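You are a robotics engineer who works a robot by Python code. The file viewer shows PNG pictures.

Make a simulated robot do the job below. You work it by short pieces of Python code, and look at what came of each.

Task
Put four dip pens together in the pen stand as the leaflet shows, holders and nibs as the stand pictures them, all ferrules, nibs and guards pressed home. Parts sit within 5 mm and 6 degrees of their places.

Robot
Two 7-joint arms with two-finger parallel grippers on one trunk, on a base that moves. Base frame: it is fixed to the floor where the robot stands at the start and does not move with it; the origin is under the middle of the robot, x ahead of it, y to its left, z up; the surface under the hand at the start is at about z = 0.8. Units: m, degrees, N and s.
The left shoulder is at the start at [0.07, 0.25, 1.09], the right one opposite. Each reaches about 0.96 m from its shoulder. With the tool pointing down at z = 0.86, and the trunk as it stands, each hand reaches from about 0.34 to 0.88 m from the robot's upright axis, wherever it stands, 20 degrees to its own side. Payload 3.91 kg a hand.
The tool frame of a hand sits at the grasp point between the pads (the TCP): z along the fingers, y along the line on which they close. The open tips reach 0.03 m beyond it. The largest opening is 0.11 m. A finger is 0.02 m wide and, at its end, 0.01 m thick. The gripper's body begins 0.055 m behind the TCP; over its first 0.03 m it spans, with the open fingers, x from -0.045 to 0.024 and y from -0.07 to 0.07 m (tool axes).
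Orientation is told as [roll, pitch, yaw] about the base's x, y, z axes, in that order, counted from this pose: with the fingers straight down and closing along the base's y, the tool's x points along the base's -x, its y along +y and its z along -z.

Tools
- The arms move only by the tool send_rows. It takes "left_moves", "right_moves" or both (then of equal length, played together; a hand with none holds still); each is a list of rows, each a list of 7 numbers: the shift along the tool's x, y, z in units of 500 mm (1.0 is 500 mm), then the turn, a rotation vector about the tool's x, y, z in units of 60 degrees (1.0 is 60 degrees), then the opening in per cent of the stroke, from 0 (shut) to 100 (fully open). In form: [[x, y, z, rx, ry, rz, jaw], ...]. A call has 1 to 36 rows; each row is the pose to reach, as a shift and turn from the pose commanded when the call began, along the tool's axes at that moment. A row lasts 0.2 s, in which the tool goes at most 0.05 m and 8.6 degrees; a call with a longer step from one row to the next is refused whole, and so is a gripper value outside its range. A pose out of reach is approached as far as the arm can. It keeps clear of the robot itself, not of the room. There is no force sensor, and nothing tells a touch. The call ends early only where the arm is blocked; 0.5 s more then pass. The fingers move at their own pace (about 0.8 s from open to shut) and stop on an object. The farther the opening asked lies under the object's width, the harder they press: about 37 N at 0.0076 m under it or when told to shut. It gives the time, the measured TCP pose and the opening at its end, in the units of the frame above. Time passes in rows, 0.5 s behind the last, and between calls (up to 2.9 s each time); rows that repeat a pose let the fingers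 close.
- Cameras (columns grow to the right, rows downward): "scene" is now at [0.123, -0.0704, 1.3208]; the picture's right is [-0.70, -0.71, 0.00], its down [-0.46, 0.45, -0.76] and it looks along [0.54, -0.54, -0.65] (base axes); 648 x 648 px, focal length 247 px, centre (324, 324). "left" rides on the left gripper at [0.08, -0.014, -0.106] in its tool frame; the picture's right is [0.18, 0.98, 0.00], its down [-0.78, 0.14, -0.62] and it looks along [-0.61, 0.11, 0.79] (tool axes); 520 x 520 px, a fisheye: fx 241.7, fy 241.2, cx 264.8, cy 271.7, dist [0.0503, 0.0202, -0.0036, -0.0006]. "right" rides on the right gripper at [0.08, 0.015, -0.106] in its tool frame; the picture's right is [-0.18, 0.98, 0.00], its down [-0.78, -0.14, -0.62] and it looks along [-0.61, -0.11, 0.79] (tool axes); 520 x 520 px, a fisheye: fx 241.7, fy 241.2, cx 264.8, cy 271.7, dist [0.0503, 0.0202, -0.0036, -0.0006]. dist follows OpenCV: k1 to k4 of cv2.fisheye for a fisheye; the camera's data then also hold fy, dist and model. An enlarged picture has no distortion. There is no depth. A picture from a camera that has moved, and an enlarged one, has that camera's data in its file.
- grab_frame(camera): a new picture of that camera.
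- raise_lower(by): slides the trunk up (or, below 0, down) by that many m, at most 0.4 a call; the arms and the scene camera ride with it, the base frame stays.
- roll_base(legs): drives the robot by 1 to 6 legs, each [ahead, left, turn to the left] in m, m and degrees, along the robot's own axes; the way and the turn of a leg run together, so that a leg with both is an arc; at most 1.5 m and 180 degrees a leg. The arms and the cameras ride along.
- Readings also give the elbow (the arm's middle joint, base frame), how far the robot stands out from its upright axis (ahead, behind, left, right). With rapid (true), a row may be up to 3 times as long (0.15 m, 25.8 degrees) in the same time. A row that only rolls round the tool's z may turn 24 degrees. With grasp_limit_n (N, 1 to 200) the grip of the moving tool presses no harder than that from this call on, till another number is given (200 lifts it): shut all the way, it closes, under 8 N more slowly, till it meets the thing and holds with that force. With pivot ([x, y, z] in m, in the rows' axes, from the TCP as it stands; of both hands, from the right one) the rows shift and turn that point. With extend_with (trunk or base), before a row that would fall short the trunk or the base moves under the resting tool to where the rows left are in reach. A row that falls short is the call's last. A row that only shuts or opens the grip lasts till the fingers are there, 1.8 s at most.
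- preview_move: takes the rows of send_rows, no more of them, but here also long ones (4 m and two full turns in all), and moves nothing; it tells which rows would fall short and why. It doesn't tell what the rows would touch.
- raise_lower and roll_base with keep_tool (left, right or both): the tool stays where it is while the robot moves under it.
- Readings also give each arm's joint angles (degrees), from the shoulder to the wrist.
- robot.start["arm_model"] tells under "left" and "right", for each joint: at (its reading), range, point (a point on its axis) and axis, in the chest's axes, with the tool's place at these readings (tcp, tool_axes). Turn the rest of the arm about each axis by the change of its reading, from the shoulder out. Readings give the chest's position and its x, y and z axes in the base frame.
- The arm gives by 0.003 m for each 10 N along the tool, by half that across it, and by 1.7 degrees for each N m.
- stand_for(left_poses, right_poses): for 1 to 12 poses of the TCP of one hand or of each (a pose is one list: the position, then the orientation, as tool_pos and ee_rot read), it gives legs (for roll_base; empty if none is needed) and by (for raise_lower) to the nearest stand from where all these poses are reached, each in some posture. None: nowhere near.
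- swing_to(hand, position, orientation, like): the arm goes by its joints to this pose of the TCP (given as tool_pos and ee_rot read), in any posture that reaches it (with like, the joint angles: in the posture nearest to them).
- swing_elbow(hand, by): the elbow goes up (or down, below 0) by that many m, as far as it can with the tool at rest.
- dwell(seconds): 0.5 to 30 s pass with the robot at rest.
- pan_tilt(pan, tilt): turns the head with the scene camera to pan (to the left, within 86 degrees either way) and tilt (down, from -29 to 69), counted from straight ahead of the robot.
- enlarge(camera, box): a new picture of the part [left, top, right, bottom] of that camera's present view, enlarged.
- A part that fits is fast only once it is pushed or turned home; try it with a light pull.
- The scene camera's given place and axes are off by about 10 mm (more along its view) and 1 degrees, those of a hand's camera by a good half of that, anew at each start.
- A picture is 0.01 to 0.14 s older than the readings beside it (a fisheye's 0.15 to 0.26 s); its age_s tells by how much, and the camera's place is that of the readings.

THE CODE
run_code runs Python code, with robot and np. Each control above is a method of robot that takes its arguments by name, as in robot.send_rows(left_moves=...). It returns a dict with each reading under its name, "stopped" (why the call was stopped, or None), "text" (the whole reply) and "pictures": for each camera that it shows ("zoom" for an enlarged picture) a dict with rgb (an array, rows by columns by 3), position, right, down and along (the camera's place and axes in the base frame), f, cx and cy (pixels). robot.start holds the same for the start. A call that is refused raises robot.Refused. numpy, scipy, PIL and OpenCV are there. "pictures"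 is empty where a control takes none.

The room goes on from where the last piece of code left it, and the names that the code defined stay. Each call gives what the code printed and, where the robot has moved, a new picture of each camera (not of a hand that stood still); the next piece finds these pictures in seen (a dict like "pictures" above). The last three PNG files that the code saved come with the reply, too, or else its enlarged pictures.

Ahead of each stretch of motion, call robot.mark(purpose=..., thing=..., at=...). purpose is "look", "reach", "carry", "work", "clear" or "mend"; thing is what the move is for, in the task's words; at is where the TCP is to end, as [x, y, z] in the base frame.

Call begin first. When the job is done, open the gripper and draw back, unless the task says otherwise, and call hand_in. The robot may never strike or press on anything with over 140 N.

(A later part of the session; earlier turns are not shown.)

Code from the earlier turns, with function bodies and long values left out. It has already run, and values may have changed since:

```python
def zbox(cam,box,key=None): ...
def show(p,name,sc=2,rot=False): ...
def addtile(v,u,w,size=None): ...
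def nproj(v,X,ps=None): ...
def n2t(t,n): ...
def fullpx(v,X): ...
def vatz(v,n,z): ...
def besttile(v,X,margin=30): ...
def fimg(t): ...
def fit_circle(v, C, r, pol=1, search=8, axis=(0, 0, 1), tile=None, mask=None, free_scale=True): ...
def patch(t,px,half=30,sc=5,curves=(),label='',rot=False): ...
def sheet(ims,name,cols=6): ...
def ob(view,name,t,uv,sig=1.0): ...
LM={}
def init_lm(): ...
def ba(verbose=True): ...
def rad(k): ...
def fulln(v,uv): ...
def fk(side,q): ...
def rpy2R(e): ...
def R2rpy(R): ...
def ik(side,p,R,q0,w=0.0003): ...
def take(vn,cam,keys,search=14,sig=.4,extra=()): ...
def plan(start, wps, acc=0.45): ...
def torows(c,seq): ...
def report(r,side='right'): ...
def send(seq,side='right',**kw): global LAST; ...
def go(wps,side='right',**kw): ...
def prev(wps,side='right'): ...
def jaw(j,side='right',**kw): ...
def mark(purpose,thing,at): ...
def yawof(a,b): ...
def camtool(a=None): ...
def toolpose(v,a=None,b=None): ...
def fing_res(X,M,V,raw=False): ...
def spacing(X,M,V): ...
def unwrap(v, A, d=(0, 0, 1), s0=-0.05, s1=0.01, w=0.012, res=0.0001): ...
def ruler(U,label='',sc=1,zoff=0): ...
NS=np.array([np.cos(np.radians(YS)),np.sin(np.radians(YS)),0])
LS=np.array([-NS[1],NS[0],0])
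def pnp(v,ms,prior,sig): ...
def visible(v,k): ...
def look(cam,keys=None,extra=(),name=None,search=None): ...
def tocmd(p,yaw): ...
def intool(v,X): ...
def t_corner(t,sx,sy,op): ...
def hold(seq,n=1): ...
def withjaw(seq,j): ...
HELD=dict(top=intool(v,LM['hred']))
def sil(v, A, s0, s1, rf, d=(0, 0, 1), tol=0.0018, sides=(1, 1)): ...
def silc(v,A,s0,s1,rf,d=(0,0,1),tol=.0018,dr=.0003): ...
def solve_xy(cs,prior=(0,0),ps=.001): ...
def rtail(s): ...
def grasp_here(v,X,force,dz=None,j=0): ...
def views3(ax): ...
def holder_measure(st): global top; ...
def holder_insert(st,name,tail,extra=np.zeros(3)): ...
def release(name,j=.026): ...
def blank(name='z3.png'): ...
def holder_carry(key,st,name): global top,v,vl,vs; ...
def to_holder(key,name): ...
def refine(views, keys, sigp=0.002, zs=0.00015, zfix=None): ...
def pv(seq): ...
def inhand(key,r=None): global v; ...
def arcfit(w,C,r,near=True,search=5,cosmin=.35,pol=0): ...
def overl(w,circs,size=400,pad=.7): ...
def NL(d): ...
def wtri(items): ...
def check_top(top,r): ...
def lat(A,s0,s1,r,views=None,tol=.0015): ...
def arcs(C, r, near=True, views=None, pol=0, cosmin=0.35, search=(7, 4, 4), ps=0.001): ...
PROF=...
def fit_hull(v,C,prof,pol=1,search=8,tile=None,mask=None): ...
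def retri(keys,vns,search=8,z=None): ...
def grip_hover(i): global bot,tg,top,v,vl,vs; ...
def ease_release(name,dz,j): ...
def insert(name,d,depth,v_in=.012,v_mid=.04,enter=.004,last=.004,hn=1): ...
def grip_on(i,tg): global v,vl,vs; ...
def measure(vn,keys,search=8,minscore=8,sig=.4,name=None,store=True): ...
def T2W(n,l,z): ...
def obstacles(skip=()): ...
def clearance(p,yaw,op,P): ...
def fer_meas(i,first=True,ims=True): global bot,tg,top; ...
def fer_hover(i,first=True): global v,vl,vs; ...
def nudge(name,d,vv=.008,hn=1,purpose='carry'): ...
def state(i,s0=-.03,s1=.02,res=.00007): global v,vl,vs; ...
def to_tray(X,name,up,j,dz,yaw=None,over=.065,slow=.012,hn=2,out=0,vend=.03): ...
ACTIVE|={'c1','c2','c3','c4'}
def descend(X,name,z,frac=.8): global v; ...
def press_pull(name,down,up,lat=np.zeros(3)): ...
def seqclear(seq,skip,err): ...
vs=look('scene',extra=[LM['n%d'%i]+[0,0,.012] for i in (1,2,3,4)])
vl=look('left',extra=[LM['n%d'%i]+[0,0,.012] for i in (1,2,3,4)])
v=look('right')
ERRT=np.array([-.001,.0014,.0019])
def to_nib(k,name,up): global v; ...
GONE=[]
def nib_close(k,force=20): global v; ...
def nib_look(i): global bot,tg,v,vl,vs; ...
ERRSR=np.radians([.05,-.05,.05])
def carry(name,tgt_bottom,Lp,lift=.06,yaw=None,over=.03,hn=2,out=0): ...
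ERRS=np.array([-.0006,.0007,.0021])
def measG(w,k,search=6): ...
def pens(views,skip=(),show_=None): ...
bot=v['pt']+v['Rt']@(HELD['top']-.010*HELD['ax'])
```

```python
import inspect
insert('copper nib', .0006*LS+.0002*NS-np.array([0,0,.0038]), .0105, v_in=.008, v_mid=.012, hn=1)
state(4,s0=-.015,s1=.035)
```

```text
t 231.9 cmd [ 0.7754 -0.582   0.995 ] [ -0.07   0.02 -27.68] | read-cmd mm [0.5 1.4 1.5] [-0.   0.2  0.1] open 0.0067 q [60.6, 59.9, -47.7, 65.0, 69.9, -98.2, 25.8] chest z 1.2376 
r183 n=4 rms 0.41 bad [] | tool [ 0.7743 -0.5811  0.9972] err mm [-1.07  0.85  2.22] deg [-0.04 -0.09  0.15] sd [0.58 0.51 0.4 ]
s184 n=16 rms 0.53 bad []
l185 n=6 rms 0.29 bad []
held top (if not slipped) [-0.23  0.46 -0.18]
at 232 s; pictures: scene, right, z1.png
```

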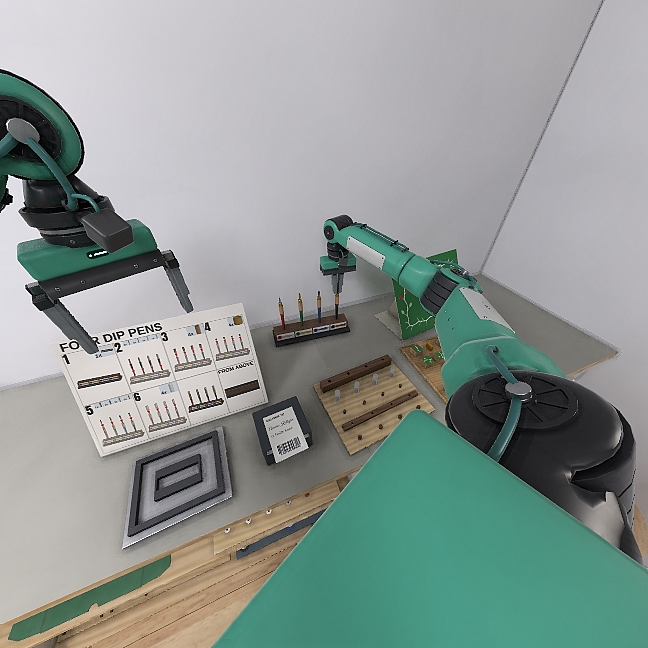

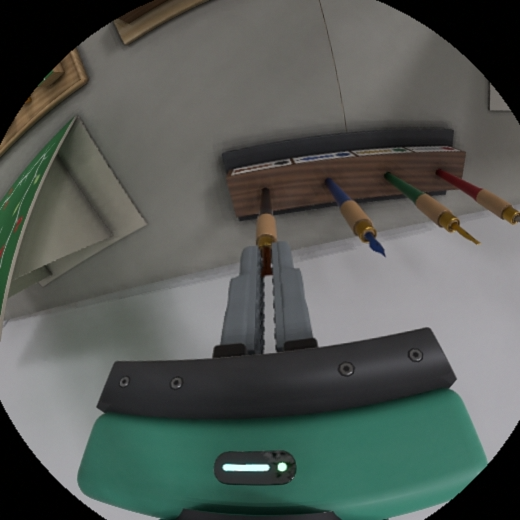

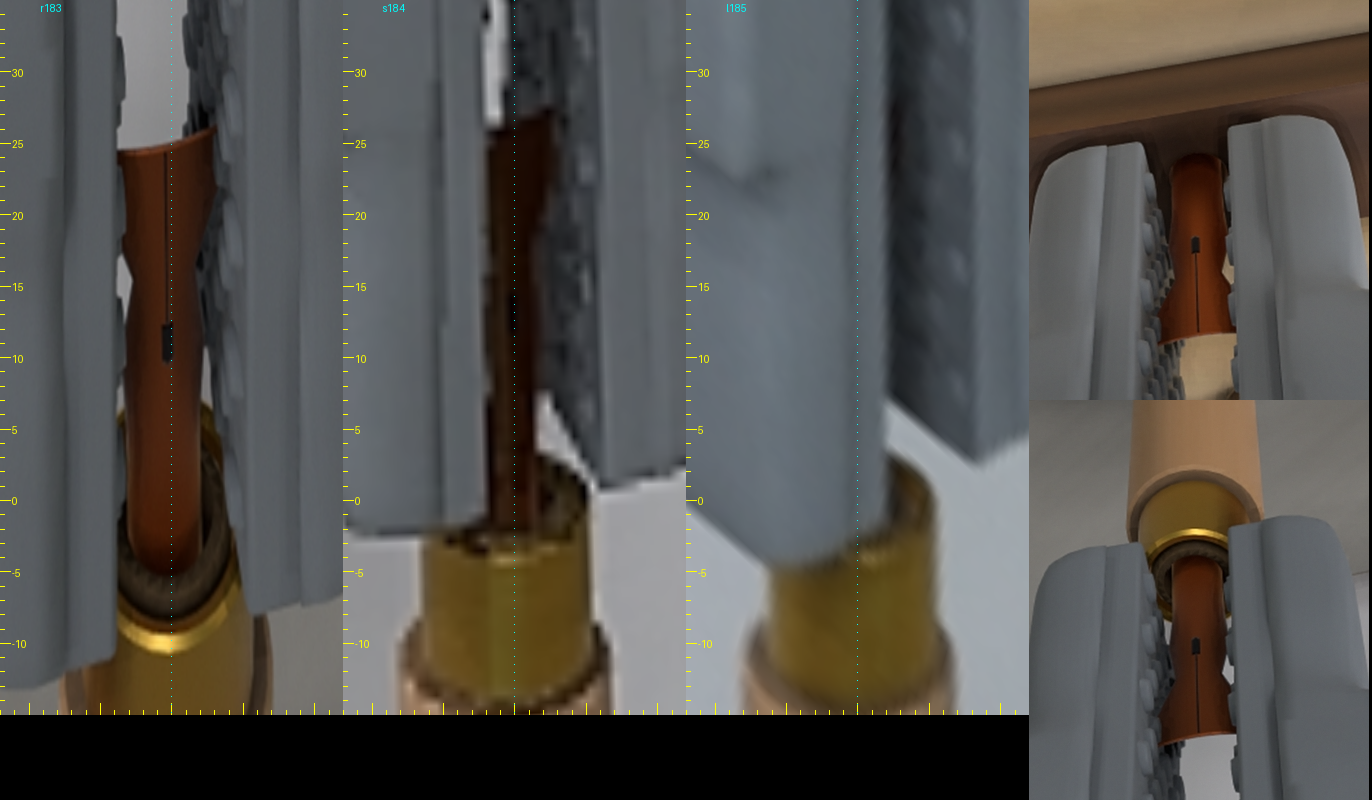

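```python
press_pull('copper nib',.0055,.004)
state(4,s0=-.055,s1=.035,res=.0001)
```

```text
t 233.9 cmd [ 0.7754 -0.582   0.999 ] [ -0.07   0.02 -27.68] | read-cmd mm [-0.1  1.4  3.5] [-0.   0.2  0.1] open 0.0069 q [60.9, 60.0, -47.4, 65.1, 69.8, -98.7, 25.8] chest z 1.2376 
r186 n=4 rms 0.47 bad [] | tool [ 0.7741 -0.5818  1.0001] err mm [-1.32  0.2   1.11] deg [-0.07 -0.05  0.12] sd [0.58 0.51 0.41]
s187 n=16 rms 0.55 bad []
l188 n=6 rms 0.32 bad []
held top (if not slipped) [-0.16 -0.26  2.71]
at 234 s; pictures: scene, right, z1.png
```

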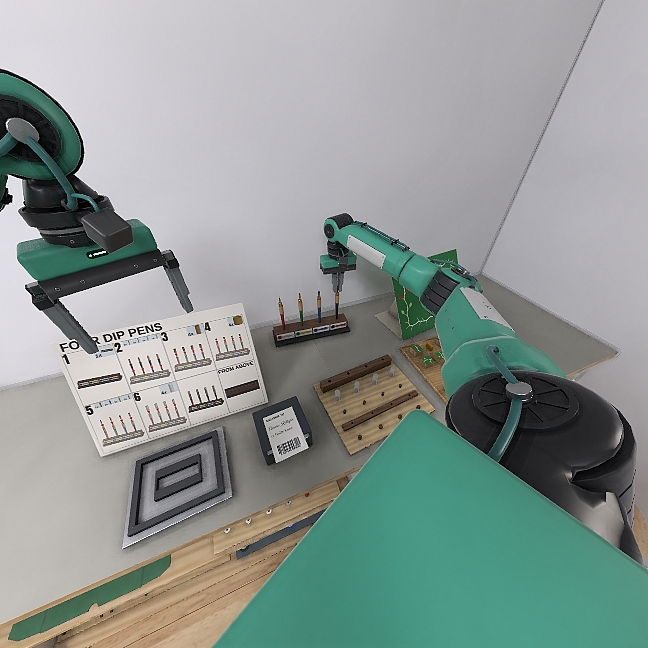

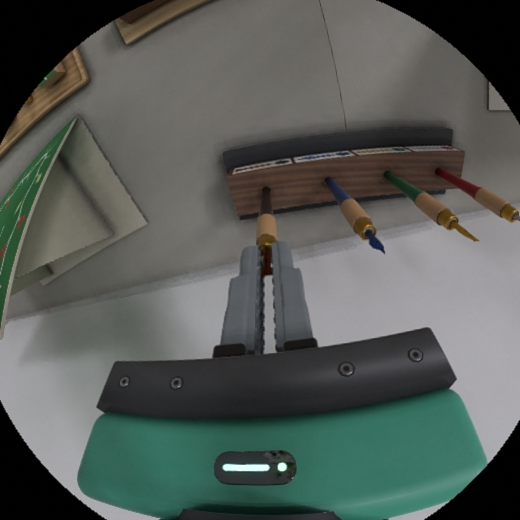

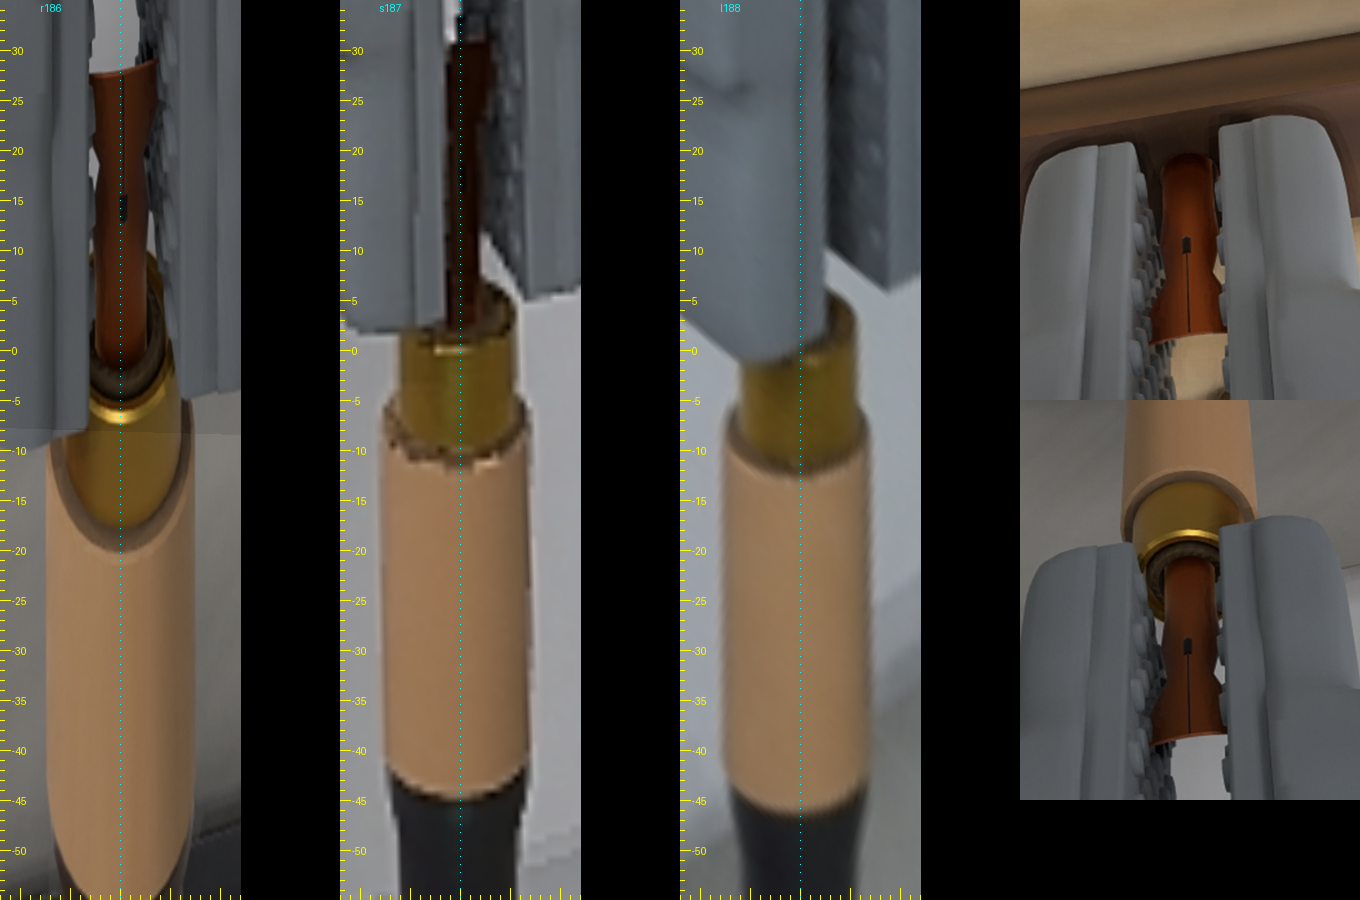

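```python
ease_release('copper nib',.004,.018)
print({k:np.round(LM[k],4) for k in LM if k[0] in 'chG'})
print(PROF['c'], ACTIVE)
print(ERRT,ERRS,ERRSR)
import dis
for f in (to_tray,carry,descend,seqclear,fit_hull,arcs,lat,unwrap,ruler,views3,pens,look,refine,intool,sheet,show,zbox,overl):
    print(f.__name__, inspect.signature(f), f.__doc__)
```

```text
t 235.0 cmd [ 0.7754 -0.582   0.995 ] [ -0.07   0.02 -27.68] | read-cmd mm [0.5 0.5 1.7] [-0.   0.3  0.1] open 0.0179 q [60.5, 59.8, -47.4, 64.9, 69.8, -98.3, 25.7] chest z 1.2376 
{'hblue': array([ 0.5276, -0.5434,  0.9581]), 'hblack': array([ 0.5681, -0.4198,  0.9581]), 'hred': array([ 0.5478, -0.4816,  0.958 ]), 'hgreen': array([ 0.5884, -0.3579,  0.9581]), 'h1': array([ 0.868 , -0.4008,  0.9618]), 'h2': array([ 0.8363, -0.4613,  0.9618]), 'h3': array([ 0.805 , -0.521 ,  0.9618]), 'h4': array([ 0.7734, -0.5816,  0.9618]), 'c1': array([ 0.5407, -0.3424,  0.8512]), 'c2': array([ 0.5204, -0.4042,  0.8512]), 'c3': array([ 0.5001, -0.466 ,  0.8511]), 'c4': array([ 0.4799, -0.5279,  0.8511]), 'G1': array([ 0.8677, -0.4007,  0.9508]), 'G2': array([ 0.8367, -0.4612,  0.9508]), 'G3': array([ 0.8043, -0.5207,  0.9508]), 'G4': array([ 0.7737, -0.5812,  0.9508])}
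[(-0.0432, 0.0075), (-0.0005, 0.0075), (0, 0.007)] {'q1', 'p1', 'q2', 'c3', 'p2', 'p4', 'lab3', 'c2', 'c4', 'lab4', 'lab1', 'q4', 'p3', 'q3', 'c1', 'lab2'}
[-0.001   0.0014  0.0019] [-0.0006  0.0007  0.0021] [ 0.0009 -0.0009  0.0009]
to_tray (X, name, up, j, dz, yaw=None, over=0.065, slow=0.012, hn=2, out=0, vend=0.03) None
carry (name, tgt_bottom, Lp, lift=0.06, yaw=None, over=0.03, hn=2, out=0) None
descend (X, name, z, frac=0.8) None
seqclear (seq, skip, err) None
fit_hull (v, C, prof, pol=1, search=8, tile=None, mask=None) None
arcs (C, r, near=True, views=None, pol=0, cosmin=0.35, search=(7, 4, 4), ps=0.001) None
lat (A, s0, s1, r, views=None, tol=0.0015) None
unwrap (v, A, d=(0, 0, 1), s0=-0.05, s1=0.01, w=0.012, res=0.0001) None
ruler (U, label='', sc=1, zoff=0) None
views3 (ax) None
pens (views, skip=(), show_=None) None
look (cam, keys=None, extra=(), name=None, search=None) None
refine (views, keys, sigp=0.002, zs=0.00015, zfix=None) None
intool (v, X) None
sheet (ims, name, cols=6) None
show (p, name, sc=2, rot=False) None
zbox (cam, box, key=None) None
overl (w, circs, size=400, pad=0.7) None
at 235 s; pictures: scene, right
```

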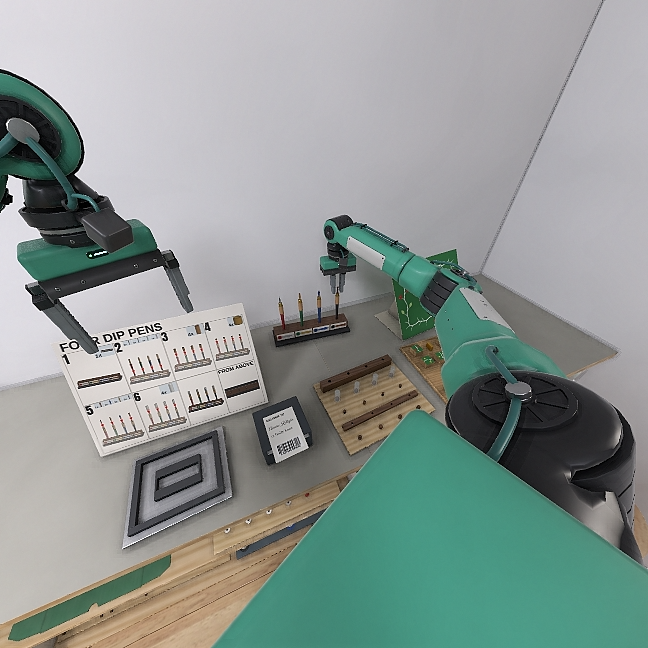

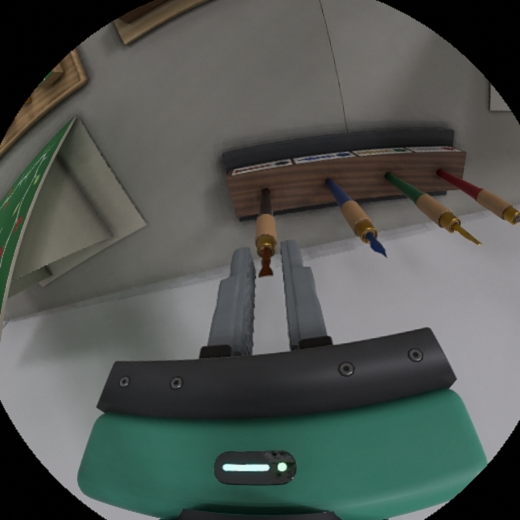

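```python
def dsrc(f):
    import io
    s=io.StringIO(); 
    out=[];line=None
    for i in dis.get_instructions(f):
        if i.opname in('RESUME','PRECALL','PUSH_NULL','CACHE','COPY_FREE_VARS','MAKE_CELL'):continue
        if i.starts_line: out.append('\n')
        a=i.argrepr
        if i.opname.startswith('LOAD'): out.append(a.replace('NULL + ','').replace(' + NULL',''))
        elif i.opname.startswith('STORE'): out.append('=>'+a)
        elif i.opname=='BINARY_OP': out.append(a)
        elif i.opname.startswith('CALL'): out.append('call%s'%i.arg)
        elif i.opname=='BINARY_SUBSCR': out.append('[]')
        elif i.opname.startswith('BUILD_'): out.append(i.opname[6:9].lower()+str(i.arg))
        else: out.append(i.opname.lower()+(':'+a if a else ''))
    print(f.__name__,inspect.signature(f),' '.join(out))
for f in (to_tray,descend,carry,seqclear,insert,press_pull,ease_release): dsrc(f)
seq=to_tray(LM['c1'],'guard',.04,.028,.045)
for s in seq: print(np.round(s['p'],4),round(float(s['j']),4))
```

```text
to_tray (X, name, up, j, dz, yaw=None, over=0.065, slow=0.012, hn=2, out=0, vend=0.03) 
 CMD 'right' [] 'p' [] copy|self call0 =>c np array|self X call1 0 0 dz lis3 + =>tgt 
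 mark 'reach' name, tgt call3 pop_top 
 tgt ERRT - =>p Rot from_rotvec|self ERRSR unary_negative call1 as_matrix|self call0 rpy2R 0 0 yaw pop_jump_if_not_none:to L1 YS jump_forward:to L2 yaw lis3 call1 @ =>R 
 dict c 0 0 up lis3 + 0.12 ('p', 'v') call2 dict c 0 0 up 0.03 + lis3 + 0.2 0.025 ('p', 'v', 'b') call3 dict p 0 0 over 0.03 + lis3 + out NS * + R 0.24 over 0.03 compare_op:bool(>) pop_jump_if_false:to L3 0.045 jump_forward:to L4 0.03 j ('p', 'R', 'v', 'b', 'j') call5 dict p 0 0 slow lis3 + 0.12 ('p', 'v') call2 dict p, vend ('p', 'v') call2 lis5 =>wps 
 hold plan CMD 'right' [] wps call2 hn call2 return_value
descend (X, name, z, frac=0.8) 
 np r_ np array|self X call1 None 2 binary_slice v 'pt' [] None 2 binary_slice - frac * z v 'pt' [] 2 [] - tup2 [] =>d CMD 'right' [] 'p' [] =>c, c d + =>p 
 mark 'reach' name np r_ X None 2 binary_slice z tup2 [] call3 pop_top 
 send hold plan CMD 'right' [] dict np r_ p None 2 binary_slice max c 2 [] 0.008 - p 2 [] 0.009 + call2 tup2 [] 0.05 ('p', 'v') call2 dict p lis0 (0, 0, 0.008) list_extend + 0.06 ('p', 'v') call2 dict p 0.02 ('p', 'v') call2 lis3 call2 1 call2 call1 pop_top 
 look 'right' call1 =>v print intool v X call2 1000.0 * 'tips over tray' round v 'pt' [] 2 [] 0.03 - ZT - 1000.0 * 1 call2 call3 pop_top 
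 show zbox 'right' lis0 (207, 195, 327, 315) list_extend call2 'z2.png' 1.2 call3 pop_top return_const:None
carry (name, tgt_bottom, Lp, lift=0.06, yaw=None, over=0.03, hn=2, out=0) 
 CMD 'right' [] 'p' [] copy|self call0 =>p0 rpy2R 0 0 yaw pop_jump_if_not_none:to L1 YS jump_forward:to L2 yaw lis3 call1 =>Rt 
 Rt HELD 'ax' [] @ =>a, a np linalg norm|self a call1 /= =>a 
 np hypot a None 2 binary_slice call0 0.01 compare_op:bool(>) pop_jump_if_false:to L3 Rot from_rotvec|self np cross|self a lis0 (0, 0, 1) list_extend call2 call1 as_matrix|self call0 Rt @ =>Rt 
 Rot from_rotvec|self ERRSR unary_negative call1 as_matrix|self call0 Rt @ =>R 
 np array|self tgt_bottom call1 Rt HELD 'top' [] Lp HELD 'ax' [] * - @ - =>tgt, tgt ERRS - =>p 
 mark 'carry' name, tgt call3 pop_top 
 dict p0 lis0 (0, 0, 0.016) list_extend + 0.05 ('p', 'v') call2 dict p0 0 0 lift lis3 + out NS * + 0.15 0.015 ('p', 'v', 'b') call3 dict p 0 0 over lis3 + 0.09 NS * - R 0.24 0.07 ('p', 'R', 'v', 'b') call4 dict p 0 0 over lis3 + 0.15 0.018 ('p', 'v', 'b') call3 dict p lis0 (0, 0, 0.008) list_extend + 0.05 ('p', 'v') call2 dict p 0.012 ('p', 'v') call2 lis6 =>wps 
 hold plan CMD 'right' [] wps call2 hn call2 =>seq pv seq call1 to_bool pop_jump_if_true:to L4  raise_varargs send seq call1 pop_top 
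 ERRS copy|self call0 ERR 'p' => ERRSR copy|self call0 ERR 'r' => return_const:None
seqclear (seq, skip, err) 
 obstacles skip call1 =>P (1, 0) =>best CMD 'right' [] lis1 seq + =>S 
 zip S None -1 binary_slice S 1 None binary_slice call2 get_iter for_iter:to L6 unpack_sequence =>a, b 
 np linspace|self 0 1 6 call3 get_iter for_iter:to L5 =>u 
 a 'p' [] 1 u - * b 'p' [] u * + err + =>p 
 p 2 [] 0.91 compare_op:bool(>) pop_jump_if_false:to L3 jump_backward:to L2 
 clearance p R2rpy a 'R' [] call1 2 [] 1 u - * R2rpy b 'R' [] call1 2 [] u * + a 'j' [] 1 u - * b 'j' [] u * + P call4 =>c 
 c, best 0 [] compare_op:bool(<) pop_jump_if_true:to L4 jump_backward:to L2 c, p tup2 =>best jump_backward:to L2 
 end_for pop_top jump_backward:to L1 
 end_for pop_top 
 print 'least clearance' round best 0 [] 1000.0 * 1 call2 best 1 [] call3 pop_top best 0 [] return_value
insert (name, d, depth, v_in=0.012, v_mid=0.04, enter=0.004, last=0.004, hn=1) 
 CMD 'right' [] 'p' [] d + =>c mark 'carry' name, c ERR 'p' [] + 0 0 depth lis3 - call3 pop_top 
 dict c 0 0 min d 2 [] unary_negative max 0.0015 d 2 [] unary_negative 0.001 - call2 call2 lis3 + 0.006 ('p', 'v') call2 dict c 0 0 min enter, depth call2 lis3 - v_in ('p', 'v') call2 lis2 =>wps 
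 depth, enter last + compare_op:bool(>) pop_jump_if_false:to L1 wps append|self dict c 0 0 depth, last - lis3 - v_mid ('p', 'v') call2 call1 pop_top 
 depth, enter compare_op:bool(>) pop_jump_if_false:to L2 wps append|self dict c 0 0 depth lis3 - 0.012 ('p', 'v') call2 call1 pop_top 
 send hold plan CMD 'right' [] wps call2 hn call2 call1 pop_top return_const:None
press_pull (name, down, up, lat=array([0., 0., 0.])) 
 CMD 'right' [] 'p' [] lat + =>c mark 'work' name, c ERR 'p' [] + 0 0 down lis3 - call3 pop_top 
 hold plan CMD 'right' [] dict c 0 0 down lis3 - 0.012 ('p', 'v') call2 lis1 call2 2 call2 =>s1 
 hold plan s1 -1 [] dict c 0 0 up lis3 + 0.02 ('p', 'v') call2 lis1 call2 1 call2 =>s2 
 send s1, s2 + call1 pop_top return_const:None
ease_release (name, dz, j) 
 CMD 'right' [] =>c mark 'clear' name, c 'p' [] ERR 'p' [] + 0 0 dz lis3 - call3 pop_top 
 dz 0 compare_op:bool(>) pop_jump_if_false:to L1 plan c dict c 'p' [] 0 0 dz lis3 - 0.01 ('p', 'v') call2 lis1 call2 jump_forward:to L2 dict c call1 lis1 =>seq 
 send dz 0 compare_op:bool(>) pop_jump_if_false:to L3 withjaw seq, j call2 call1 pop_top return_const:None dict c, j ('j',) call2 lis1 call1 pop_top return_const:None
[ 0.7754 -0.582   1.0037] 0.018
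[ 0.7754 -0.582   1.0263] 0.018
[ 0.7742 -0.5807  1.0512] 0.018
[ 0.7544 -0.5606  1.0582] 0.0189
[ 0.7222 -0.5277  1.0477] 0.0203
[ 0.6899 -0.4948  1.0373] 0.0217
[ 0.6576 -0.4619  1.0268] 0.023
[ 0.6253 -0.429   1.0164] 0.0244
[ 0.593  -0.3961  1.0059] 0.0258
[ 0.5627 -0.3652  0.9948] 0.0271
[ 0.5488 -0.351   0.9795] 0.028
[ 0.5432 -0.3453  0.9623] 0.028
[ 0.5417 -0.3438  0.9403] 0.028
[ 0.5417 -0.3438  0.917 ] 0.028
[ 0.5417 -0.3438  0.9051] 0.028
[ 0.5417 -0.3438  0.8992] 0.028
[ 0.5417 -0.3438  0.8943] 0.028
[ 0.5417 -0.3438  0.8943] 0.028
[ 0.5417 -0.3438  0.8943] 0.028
at 235 s; pictures: none, as the robot has not moved
```

```python
seq=to_tray(LM['c1'],'guard',.035,.028,.037)
seqclear(seq,('c1',),ERRT)
assert pv(seq); send(seq)
v=look('right'); print(intool(v,LM['c1'])*1e3)
show(zbox('right',[187,175,347,335]),'z1.png',1.4)
```

```text
least clearance 31.7 [ 0.5407 -0.3424  0.8882]
19 every row is in reach
t 238.9 cmd [ 0.5417 -0.3438  0.8863] [ -0.07   0.02 -27.68] | read-cmd mm [-0.7  2.4  1.7] [0.2 0.2 0.2] open 0.0278 q [32.6, 76.8, -55.1, 126.1, 67.8, -79.4, 75.0] chest z 1.2385 
r189 n=10 rms 0.68 bad [] | tool [ 0.5407 -0.3429  0.8881] err mm [-0.99  0.88  1.82] deg [0.13 0.02 0.19] sd [0.24 0.16 0.17]
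[ 0.1831  0.431  36.9183]
at 239 s; pictures: scene, right, z1.png
```

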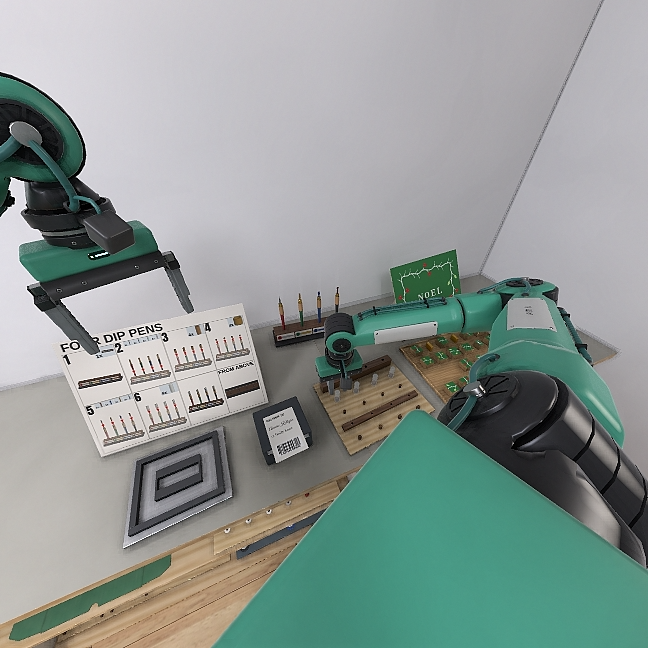

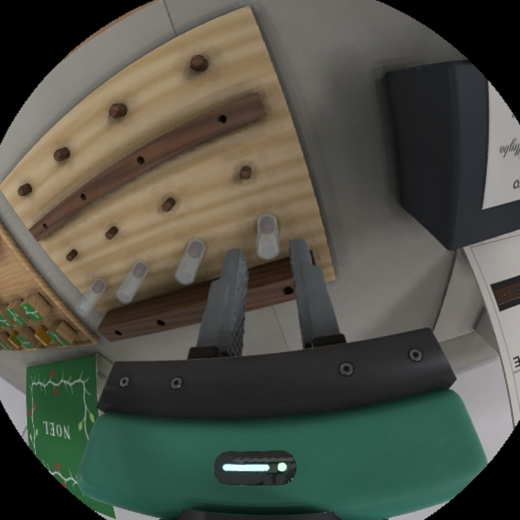

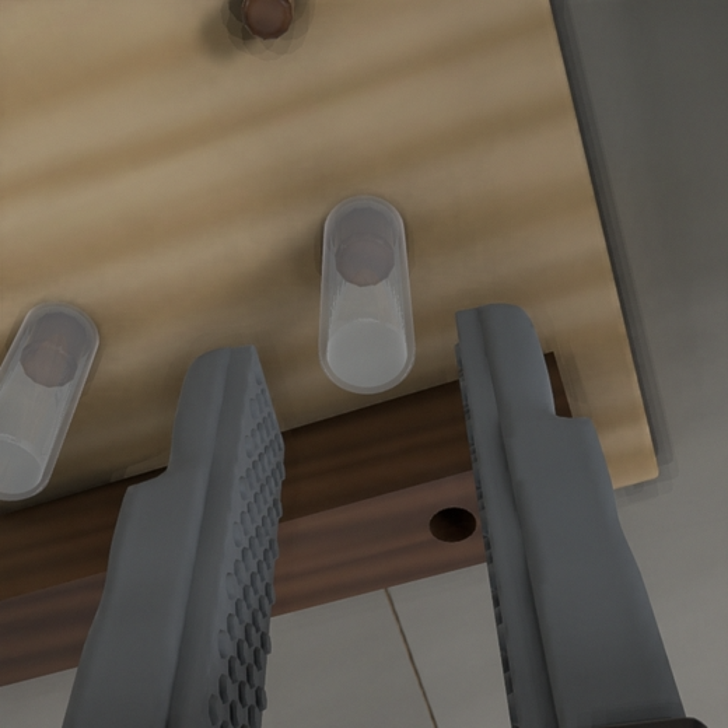

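```python
descend(LM['c1'],'guard',LM['c1'][2]+.010)
v_pre=v
jaw(0,grasp_limit_n=20)
ACTIVE.discard('c1')
v=look('right')
print(intool(v,LM['c1'])*1e3)
U=unwrap(v,LM['c1'],s0=-.058,s1=.012,w=.016,res=.0001)
sheet([ruler(U,'r')],'z1.png')
show(zbox('right',[207,195,327,315]),'z3.png',1.2)
dsrc(fit_hull); dsrc(arcs); dsrc(lat); dsrc(state); dsrc(inhand); dsrc(nib_look)
```

```text
85 
r191 n=6 rms 0.67 bad [] | tool [ 0.541  -0.343   0.8611] err mm [-0.65  0.4   1.68] deg [-0.06 -0.01  0.17] sd [0.33 0.2  0.33]
[0.5749 0.3876 9.8642]
fit_hull (v, C, prof, pol=1, search=8, tile=None, mask=None) 
 np vstack|self prof get_iter s r swap lis0 swap get_iter for_iter:to L2 unpack_sequence =>s, r circ C 0 0 s lis3 + r 48 call3 list_append jump_backward:to L1 end_for pop_top swap =>r =>s call1 =>pts 
 tile copy to_bool pop_jump_if_true:to L3 pop_top besttile v, pts None None 6 sli3 [] 4 call3 =>t 
 t pop_jump_if_not_none:to L4 return_const:None 
 n2t t nproj v, pts call2 call2 =>Q n2t t nproj v, C call2 call2 0 [] =>c, Q cv2 convexHull|self Q astype|self np float32 call1 False ('returnPoints',) call2 ravel|self call0 [] =>Hh np r_ Hh, Hh None 1 binary_slice tup2 [] =>Hh 
 np r_ 0 np cumsum|self np linalg norm|self np diff|self Hh 0 ('axis',) call2 1 ('axis',) call2 call1 tup2 [] =>Ls np linspace|self 0 Ls -1 [] 64 False ('endpoint',) call4 =>u np c_ np interp|self u, Ls Hh None None sli2 0 tup2 [] call3 np interp|self u, Ls Hh None None sli2 1 tup2 [] call3 tup2 [] =>P 
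 np roll|self P -1 0 call3 np roll|self P 1 0 call3 - =>T np c_ T None None sli2 1 tup2 [] T None None sli2 0 tup2 [] unary_negative tup2 [] =>Nn Nn np linalg norm|self Nn 1 ('axis',) call2 None None sli2 None tup2 [] /= =>Nn Nn np sign|self P P mean|self 0 call1 - Nn * sum|self 1 call1 call1 None None sli2 None tup2 [] *= =>Nn 
 mask pop_jump_if_none:to L5 mask Nn call1 =>k P k [] =>P Nn k [] =>Nn 
 np arange|self search unary_negative search 0.1 + 1.0 call3 =>g np stack|self np meshgrid|self g g call2 -1 call2 reshape|self -1 2 call2 =>G 
 edge_score t P None [] G None None sli2 None tup2 [] + Nn None [] pol call4 =>sc np sign|self sc call1 np sqrt|self np abs|self sc call1 call1 * mean|self 1 call1 =>sc G sc argmax|self call0 [] =>sh 0 =>s 
 range 3 call1 get_iter extended_arg for_iter:to L7 =>it 
 P sh + s Nn * + =>Qq np arange|self -2.5 2.51 0.1 call3 =>d edge_score t Qq None None sli2 None tup2 [] d None None None sli2 None tup3 [] Nn None None sli2 None tup2 [] * + Nn None None sli2 None tup2 [] pol call4 =>E 
 np clip|self E 0.6 E max|self 1 True ('keepdims',) call2 * - 0 None call3 1e-09 + =>E2 E2 d * sum|self 1 call1 E2 sum|self 1 call1 / =>e np sqrt|self np clip|self E max|self 1 call1 0 15 call3 15 / call1 =>w np c_ Nn np ones|self len P call1 call1 tup2 [] =>A 
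 least_squares A e w tup3 <code object <lambda> at 0x7f1cbe634930, file "<string>", line 16> make_function set_function_attribute:closure np zeros|self 3 call1 'soft_l1' 0.3 ('loss', 'f_scale') call4 x =>x sh x None 2 binary_slice + =>sh s x 2 [] += =>s extended_arg jump_backward:to L6 
 end_for pop_top 
 np sqrt|self np average|self A x @ e - 2 ** w 2 ** 1e-09 + ('weights',) call2 call1 =>res np linalg norm|self C pose v call1 0 [] - call1 t 'f' [] / =>mm 
 dict t2n t, c sh + call2 prof 0 [] 1 [] s mm * + res float sc max|self call0 2 ** call1 t, c sh + P sh + s Nn * + sh ('n', 'r', 'res', 'score', 'tile', 'px', 'P', 'shift') call8 return_value 
 swap pop_top 
 swap =>r =>s reraise
arcs (C, r, near=True, views=None, pol=0, cosmin=0.35, search=(7, 4, 4), ps=0.001) 
 lis0 =>A lis0 =>b lis0 =>ims 
 zip views copy to_bool pop_jump_if_true:to L1 pop_top v vs vl tup3 search call2 get_iter extended_arg for_iter:to L3 unpack_sequence =>w, sr 
 arcfit w, C r, near sr, pol cosmin ('search', 'pol', 'cosmin') call7 =>m vray w, m 'n' [] call2 unpack_sequence =>o, d 
 np cross|self C, o - lis0 (0, 0, 1) list_extend call2 =>e e np linalg norm|self e call1 /= =>e np cross|self lis0 (0, 0, 1) list_extend e call2 =>nrm o, d C, o - nrm @ * d nrm @ / + =>X 
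 6e-05 0.0001 0.00014 ('r', 's', 'l') con3 w 'name' [] 0 [] [] max 1 m 'res' [] 0.5 / call2 * =>sg np eye|self 3 call1 np outer|self d, d call2 - sg / =>M A append|self M call1 pop_top b append|self M X C - @ call1 pop_top 
 '%s r%.1f up %.2f lat %.2f\nres %.2f' w 'name' [] r 1000.0 * X C - 2 [] 1000.0 * X C - e @ 1000.0 * m 'res' [] tup5 % =>lab 
 max 18 int np ptp|self m 'P' [] 0 ('axis',) call2 max|self call0 0.8 * call1 call2 =>h ims append|self patch m 'tile' [] m 'px' [] h 150 h / m 'P' [] lis1 lab w 'cam' [] 'scene' compare_op:!= ('rot',) call7 call1 pop_top extended_arg jump_backward:to L2 
 end_for pop_top 
 np vstack|self A np eye|self 3 call1 ps / lis1 + call1 =>A np concatenate|self b np zeros|self 3 call1 lis1 + call1 =>b np linalg lstsq|self A, b None ('rcond',) call3 0 [] =>x 
 print '   arc r%.1f shift NLz' r 1000.0 * % NL x call1 'chi' round np linalg norm|self A x @ b - call1 1 call2 call4 pop_top x ims tup2 return_value
lat (A, s0, s1, r, views=None, tol=0.0015) 
 lis0 =>out 
 views copy to_bool pop_jump_if_true:to L1 pop_top v vs vl tup3 get_iter for_iter:to L3 =>w 
 silc w, A s0, s1 r tup1 <code object <lambda> at 0x7f1cbe632790, file "<string>", line 15> make_function set_function_attribute:closure tol ('tol',) call6 unpack_sequence =>c, dr =>e, sc out append|self c, e 8e-05 0.0001 0.00013 ('r', 's', 'l') con3 w 'name' [] 0 [] [] tup3 call1 pop_top print '   ' w 'name' [] 'c %.2f dr %.2f sc %.0f' c 1000.0 * dr 1000.0 * sc tup3 % '' ('end',) call4 pop_top jump_backward:to L2 
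 end_for pop_top 
 solve_xy out 0.0004 ('ps',) call2 unpack_sequence =>x, res =>sd print ' -> NL' NL np r_ x 0 tup2 [] call1 None 2 binary_slice call2 pop_top np r_ x 0 tup2 [] return_value
state (i, s0=-0.03, s1=0.02, res=7e-05) 
 'h%d' i % =>k views3 s0 0 s1 tup3 get_iter z swap lis0 swap get_iter for_iter:to L2 =>z LM k [] 0 0 z lis3 + list_append jump_backward:to L1 end_for pop_top swap =>z call1 unpack_sequence =>v =>vs =>vl 
 print 'held top (if not slipped)' NL v 'pt' [] v 'Rt' [] HELD 'top' [] @ + LM k [] - call1 call2 pop_top 
 zbox 'right' lis0 (227, 215, 307, 295) list_extend call2 =>im1 int s1, s0 - res / call1 =>h 
 sheet v vs vl tup3 get_iter w swap lis0 swap get_iter for_iter:to L4 =>w ruler unwrap w LM k [] s0, s1 0.012 res ('s0', 's1', 'w', 'res') call6 w 'name' [] call2 list_append jump_backward:to L3 end_for pop_top swap =>w Image fromarray|self np vstack|self HELD 'im0' [] 'rgb' [] 60 460 sli2 90 430 sli2 tup2 [] im1 'rgb' [] 60 460 sli2 90 430 sli2 tup2 [] lis2 call1 call1 lis1 + 'z1.png' 4 call3 pop_top return_const:None 
 swap pop_top 
 swap =>z reraise 
 swap pop_top 
 swap =>w reraise
inhand (key, r=None) 
 ACTIVE discard|self key call1 pop_top LM key [] =>X 
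 look 'right' X, X lis0 (0, 0, 0.02) list_extend - lis2 ('extra',) call2 =>v 
 fit_circle v X, r copy to_bool pop_jump_if_true:to L1 pop_top rad key call1 1 14 call5 =>m vatz v m 'n' [] X 2 [] call3 =>Xn 
 HELD clear|self call0 pop_top HELD update|self intool v Xn call2 v 'Rt' [] T lis0 (0, 0, 1.0) list_extend @ v m 'n' [] Xn ('top', 'ax', 'v0', 'n', 'X') call5 pop_top 
 print 'moved mm' Xn, X - 1000.0 * round|self 2 call1 'in hand' HELD 'top' [] 1000.0 * round|self 2 call1 'r' round m 'r' [] 1000.0 * 2 call2 'res' round m 'res' [] 2 call2 call8 pop_top 
 zbox 'right' lis0 (227, 215, 307, 295) list_extend call2 HELD 'im0' => v return_value
nib_look (i) 
 'h%d' i % =>k ACTIVE discard|self k call1 pop_top views3 (-0.012, 0, 0.02, 0.04) get_iter z swap lis0 swap get_iter for_iter:to L2 =>z LM k [] 0 0 z lis3 + list_append jump_backward:to L1 end_for pop_top swap =>z call1 unpack_sequence =>v =>vs =>vl 
 v 'pt' [] v 'Rt' [] HELD 'top' [] 0.01 HELD 'ax' [] * - @ + =>bot LM k [] copy|self call0 =>tg print 'predicted' NL bot tg - call1 call2 pop_top 
 zbox 'right' lis0 (227, 215, 307, 295) list_extend call2 =>im1 
 sheet v vs vl tup3 get_iter w swap lis0 swap get_iter for_iter:to L4 =>w ruler unwrap w tg -0.014 0.028 0.009 5e-05 ('s0', 's1', 'w', 'res') call6 w 'name' [] call2 list_append jump_backward:to L3 end_for pop_top swap =>w Image fromarray|self np vstack|self HELD 'im0' [] 'rgb' [] 30 450 sli2 80 440 sli2 tup2 [] im1 'rgb' [] 30 450 sli2 80 440 sli2 tup2 [] lis2 call1 call1 lis1 + 'z1.png' 4 call3 pop_top return_const:None 
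 swap pop_top 
 swap =>z reraise 
 swap pop_top 
 swap =>w reraise
at 241 s; pictures: scene, right, z2.png, z1.png, z3.png
```

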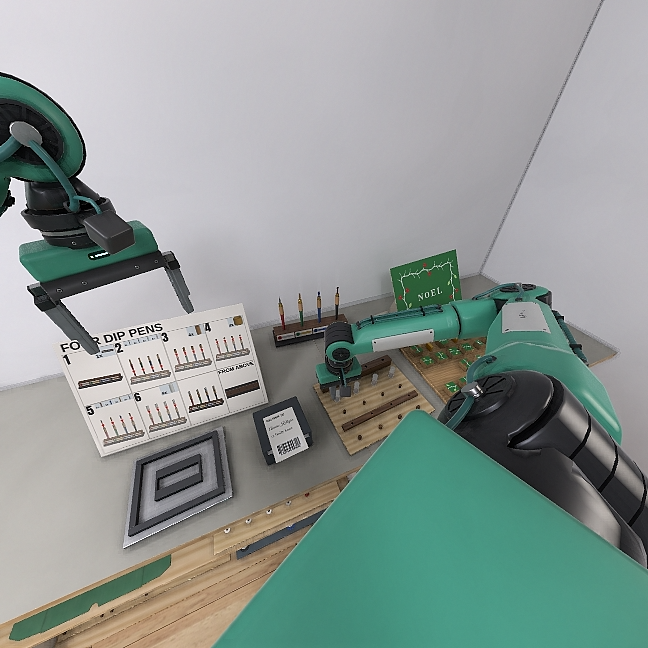

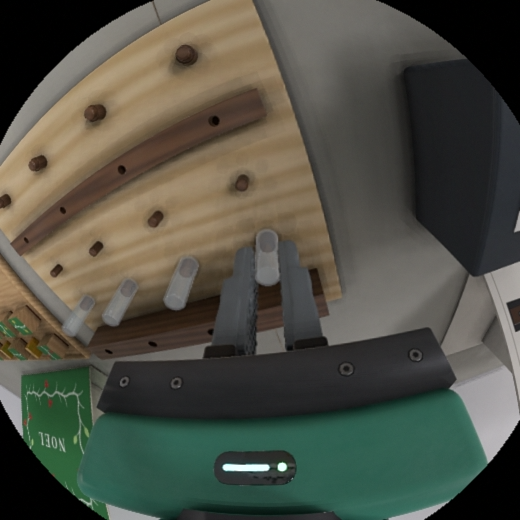

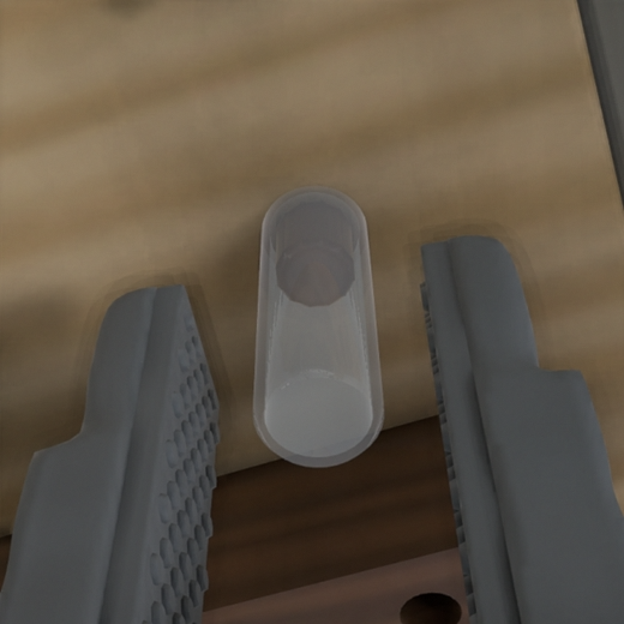

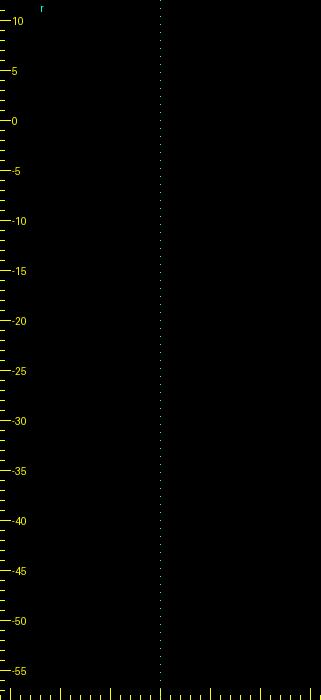

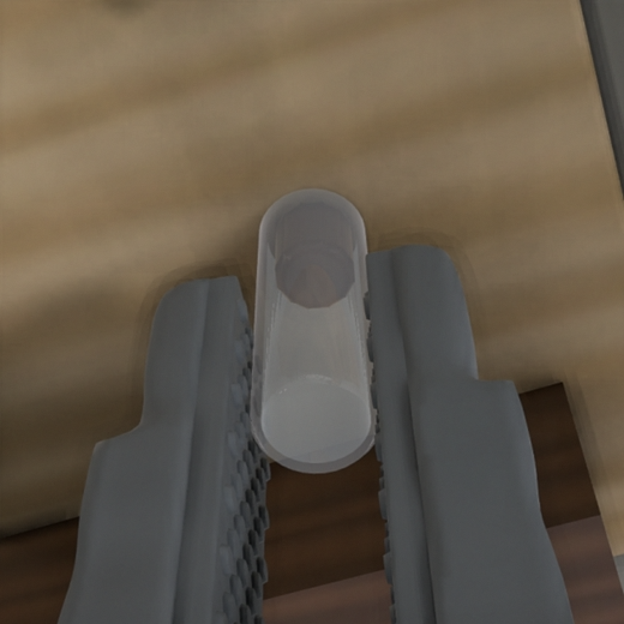

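```python
dsrc(arcfit)
LG=.0432
def rim(w,C,r,near,search=10,pol=1):
    m=arcfit(w,C,r,near,search=search,pol=pol,cosmin=.35)
    return vatz(w,m['n'],C[2]),m
def ghand(key):
    global v
    ACTIVE.discard(key); X=LM[key]; B=X-[0,0,LG]
    v=look('right',extra=[X,X-[0,0,.02],B])
    T,m1=rim(v,X,.0075,False); Bn,m2=rim(v,B,.0075,True)
    a=(T-Bn)/np.linalg.norm(T-Bn)
    HELD.clear(); HELD.update(top=intool(v,T),ax=v['Rt'].T@a,v0=v,im0=zbox('right',[227,215,307,295]))
    print('top moved',NL(T-X),'bottom moved',NL(Bn-B),'res',round(m1['res'],2),round(m2['res'],2))
    print('in hand top',np.round(HELD['top']*1e3,2),'bottom',np.round(intool(v,Bn)*1e3,2),'ax',HELD['ax'])
    sheet([patch(m['tile'],m['px'],70,3,[m['P']],'',rot=True) for m in (m1,m2)],'z1.png')
ghand('c1')
```

```text
arcfit (w, C, r, near=True, search=5, cosmin=0.35, pol=0) 
 besttile w, C 25 call3 =>t pose w call1 unpack_sequence =>o, _ o, C - =>u 0 u 2 => u np linalg norm|self u call1 /= =>u 
 n2t t nproj w, C u 0.001 * + call2 call2 n2t t nproj w, C call2 call2 - 0 [] =>dv dv np linalg norm|self dv call1 /= =>dv 
 fit_circle w, C r, pol search, t cosmin dv near tup3 <code object <lambda> at 0x7f1cbe4d4130, file "<string>", line 14> make_function set_function_attribute:closure False ('tile', 'mask', 'free_scale') call8 return_value
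r192 n=6 rms 0.79 bad [] | tool [ 0.541 -0.343  0.861] err mm [-0.69  0.37  1.58] deg [-0.11 -0.05  0.17] sd [0.31 0.19 0.3 ]
top moved [ 1.16 -1.12  0.  ] bottom moved [ 1.23 -0.66  0.  ] res 1.34 1.0
in hand top [-0.59 -0.7   9.77] bottom [-0.61 -0.13 52.97] ax [ 0.0004 -0.0131 -0.9999]
at 241 s; pictures: z1.png
```

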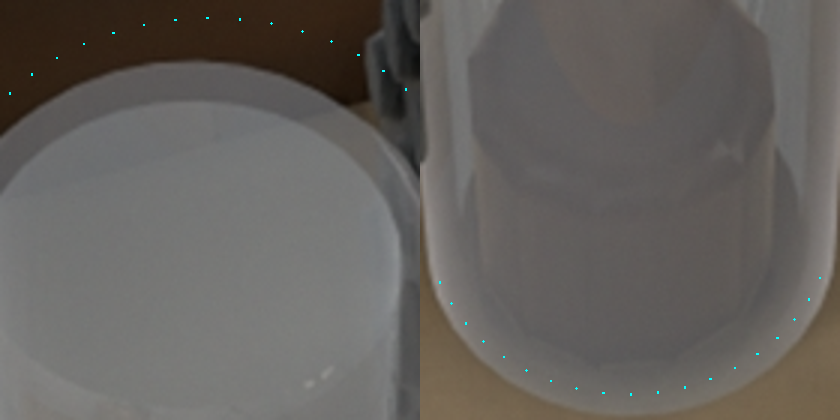

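```python
def ghand(key,pols=(-1,0)):
    global v
    ACTIVE.discard(key); X=LM[key]; B=X-[0,0,LG]
    v=look('right',extra=[X,X-[0,0,.02],B])
    T,m1=rim(v,X,.0075,False,pol=pols[0],search=9); Bn,m2=rim(v,B,.0075,True,pol=pols[1],search=6)
    a=(T-Bn)/np.linalg.norm(T-Bn)
    HELD.clear(); HELD.update(top=intool(v,T),ax=v['Rt'].T@a,v0=v,im0=zbox('right',[227,215,307,295]))
    print('top moved',NL(T-X),'bottom moved',NL(Bn-B),'res',round(m1['res'],2),round(m2['res'],2))
    print('in hand top',np.round(HELD['top']*1e3,2),'bottom',np.round(intool(v,Bn)*1e3,2),'ax',HELD['ax'])
    sheet([patch(m['tile'],m['px'],100,3,[m['P']],'',rot=True) for m in (m1,m2)],'z1.png')
ghand('c1')
```

```text
r193 n=6 rms 0.77 bad [] | tool [ 0.541  -0.343   0.8609] err mm [-0.71  0.38  1.56] deg [-0.12 -0.06  0.18] sd [0.31 0.19 0.3 ]
top moved [-0.5  -0.25  0.  ] bottom moved [ 0.29 -0.55  0.  ] res 1.07 0.22
in hand top [1.05 0.19 9.74] bottom [ 0.32 -0.   52.94] ax [ 0.0167  0.0045 -0.9998]
at 241 s; pictures: z1.png
```

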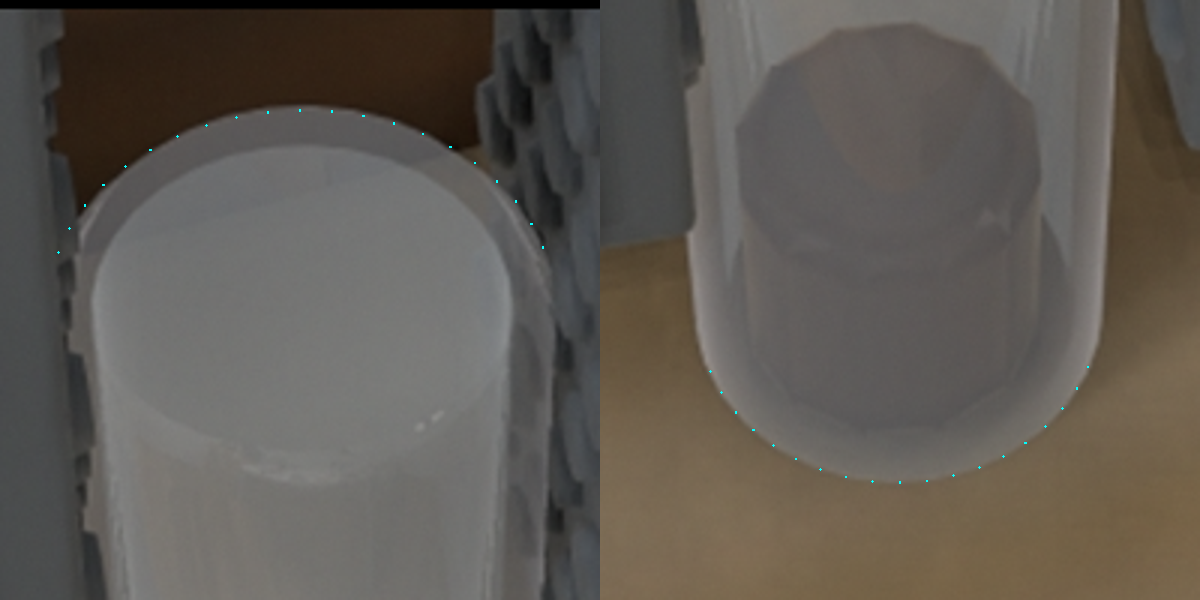

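```python
def ghand(key,pols=(-1,0)):
    global v
    ACTIVE.discard(key); X=LM[key]; B=X-[0,0,LG]
    v=look('right',extra=[X,X-[0,0,.02],B])
    T,m1=rim(v,X,.007,False,pol=pols[0],search=9); Bn,m2=rim(v,B,.0075,True,pol=pols[1],search=6)
    a=(T-Bn)/np.linalg.norm(T-Bn)
    HELD.clear(); HELD.update(top=intool(v,T),ax=v['Rt'].T@a,v0=v,im0=zbox('right',[227,215,307,295]))
    print('top moved',NL(T-X),'bottom moved',NL(Bn-B),'res',round(m1['res'],2),round(m2['res'],2))
    print('in hand top',np.round(HELD['top']*1e3,2),'bottom',np.round(intool(v,Bn)*1e3,2),'ax',HELD['ax'])
    sheet([patch(m['tile'],m['px'],100,3,[m['P']],'',rot=True) for m in (m1,m2)],'z1.png')
X=LM['c1'];B=X-[0,0,LG]
try:
    T,m1=rim(v_pre,X,.007,False,pol=-1,search=9); Bn,m2=rim(v_pre,B,.0075,True,pol=0,search=6)
    print('before',NL(T-X),NL(Bn-B),m1['res'],m2['res'],intool(v_pre,T)*1e3,intool(v_pre,Bn)*1e3)
except Exception as e: print(e)
ghand('c1')
```

```text
'NoneType' object is not subscriptable
r194 n=6 rms 0.76 bad [] | tool [ 0.541  -0.343   0.8609] err mm [-0.72  0.39  1.57] deg [-0.12 -0.07  0.18] sd [0.31 0.19 0.3 ]
top moved [ 0.08 -0.39  0.  ] bottom moved [ 0.29 -0.54  0.  ] res 0.56 0.23
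in hand top [0.45 0.04 9.75] bottom [ 0.32 -0.   52.96] ax [ 0.0031  0.001  -1.    ]
at 241 s; pictures: z1.png
```

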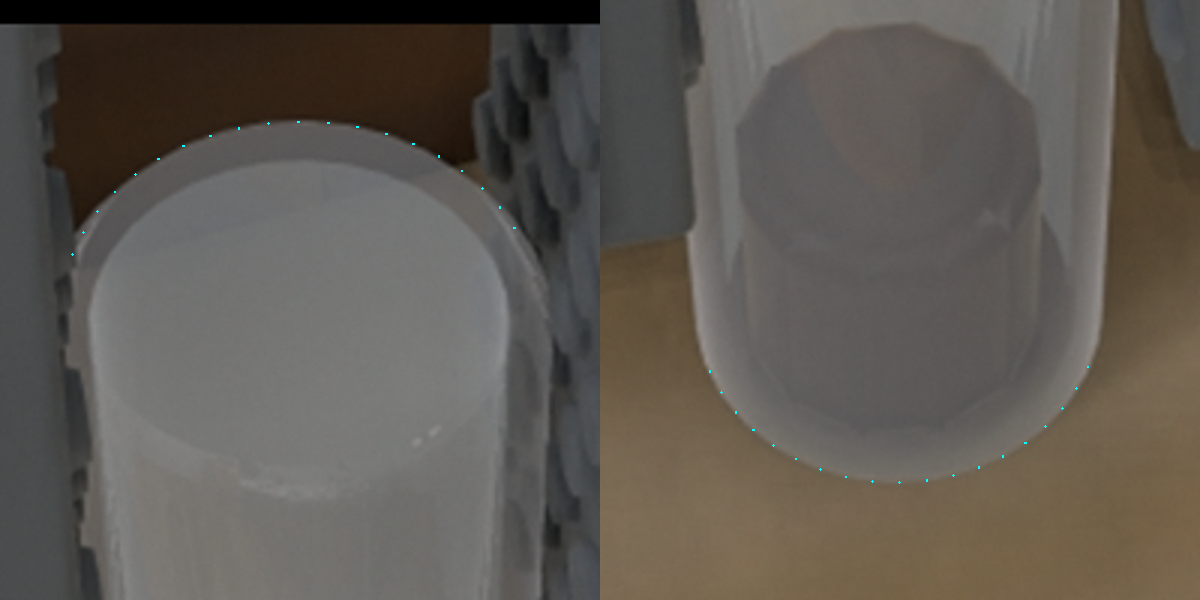

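```python
ex=[LM['h%d'%i]+[0,0,z] for i in (1,2,3,4) for z in (-.012,.01,.034)]
vs=look('scene',extra=ex); vl=look('left',extra=ex)
sheet([ruler(unwrap(w,LM['h%d'%i],s0=-.018,s1=.038,w=.012,res=.0001),w['name']+' %d'%i) for w in (vs,vl) for i in (1,2,3,4)],'z1.png',4)
```

```text
s195 n=14 rms 0.60 bad []
l196 n=6 rms 0.31 bad []
at 241 s; pictures: z1.png
```

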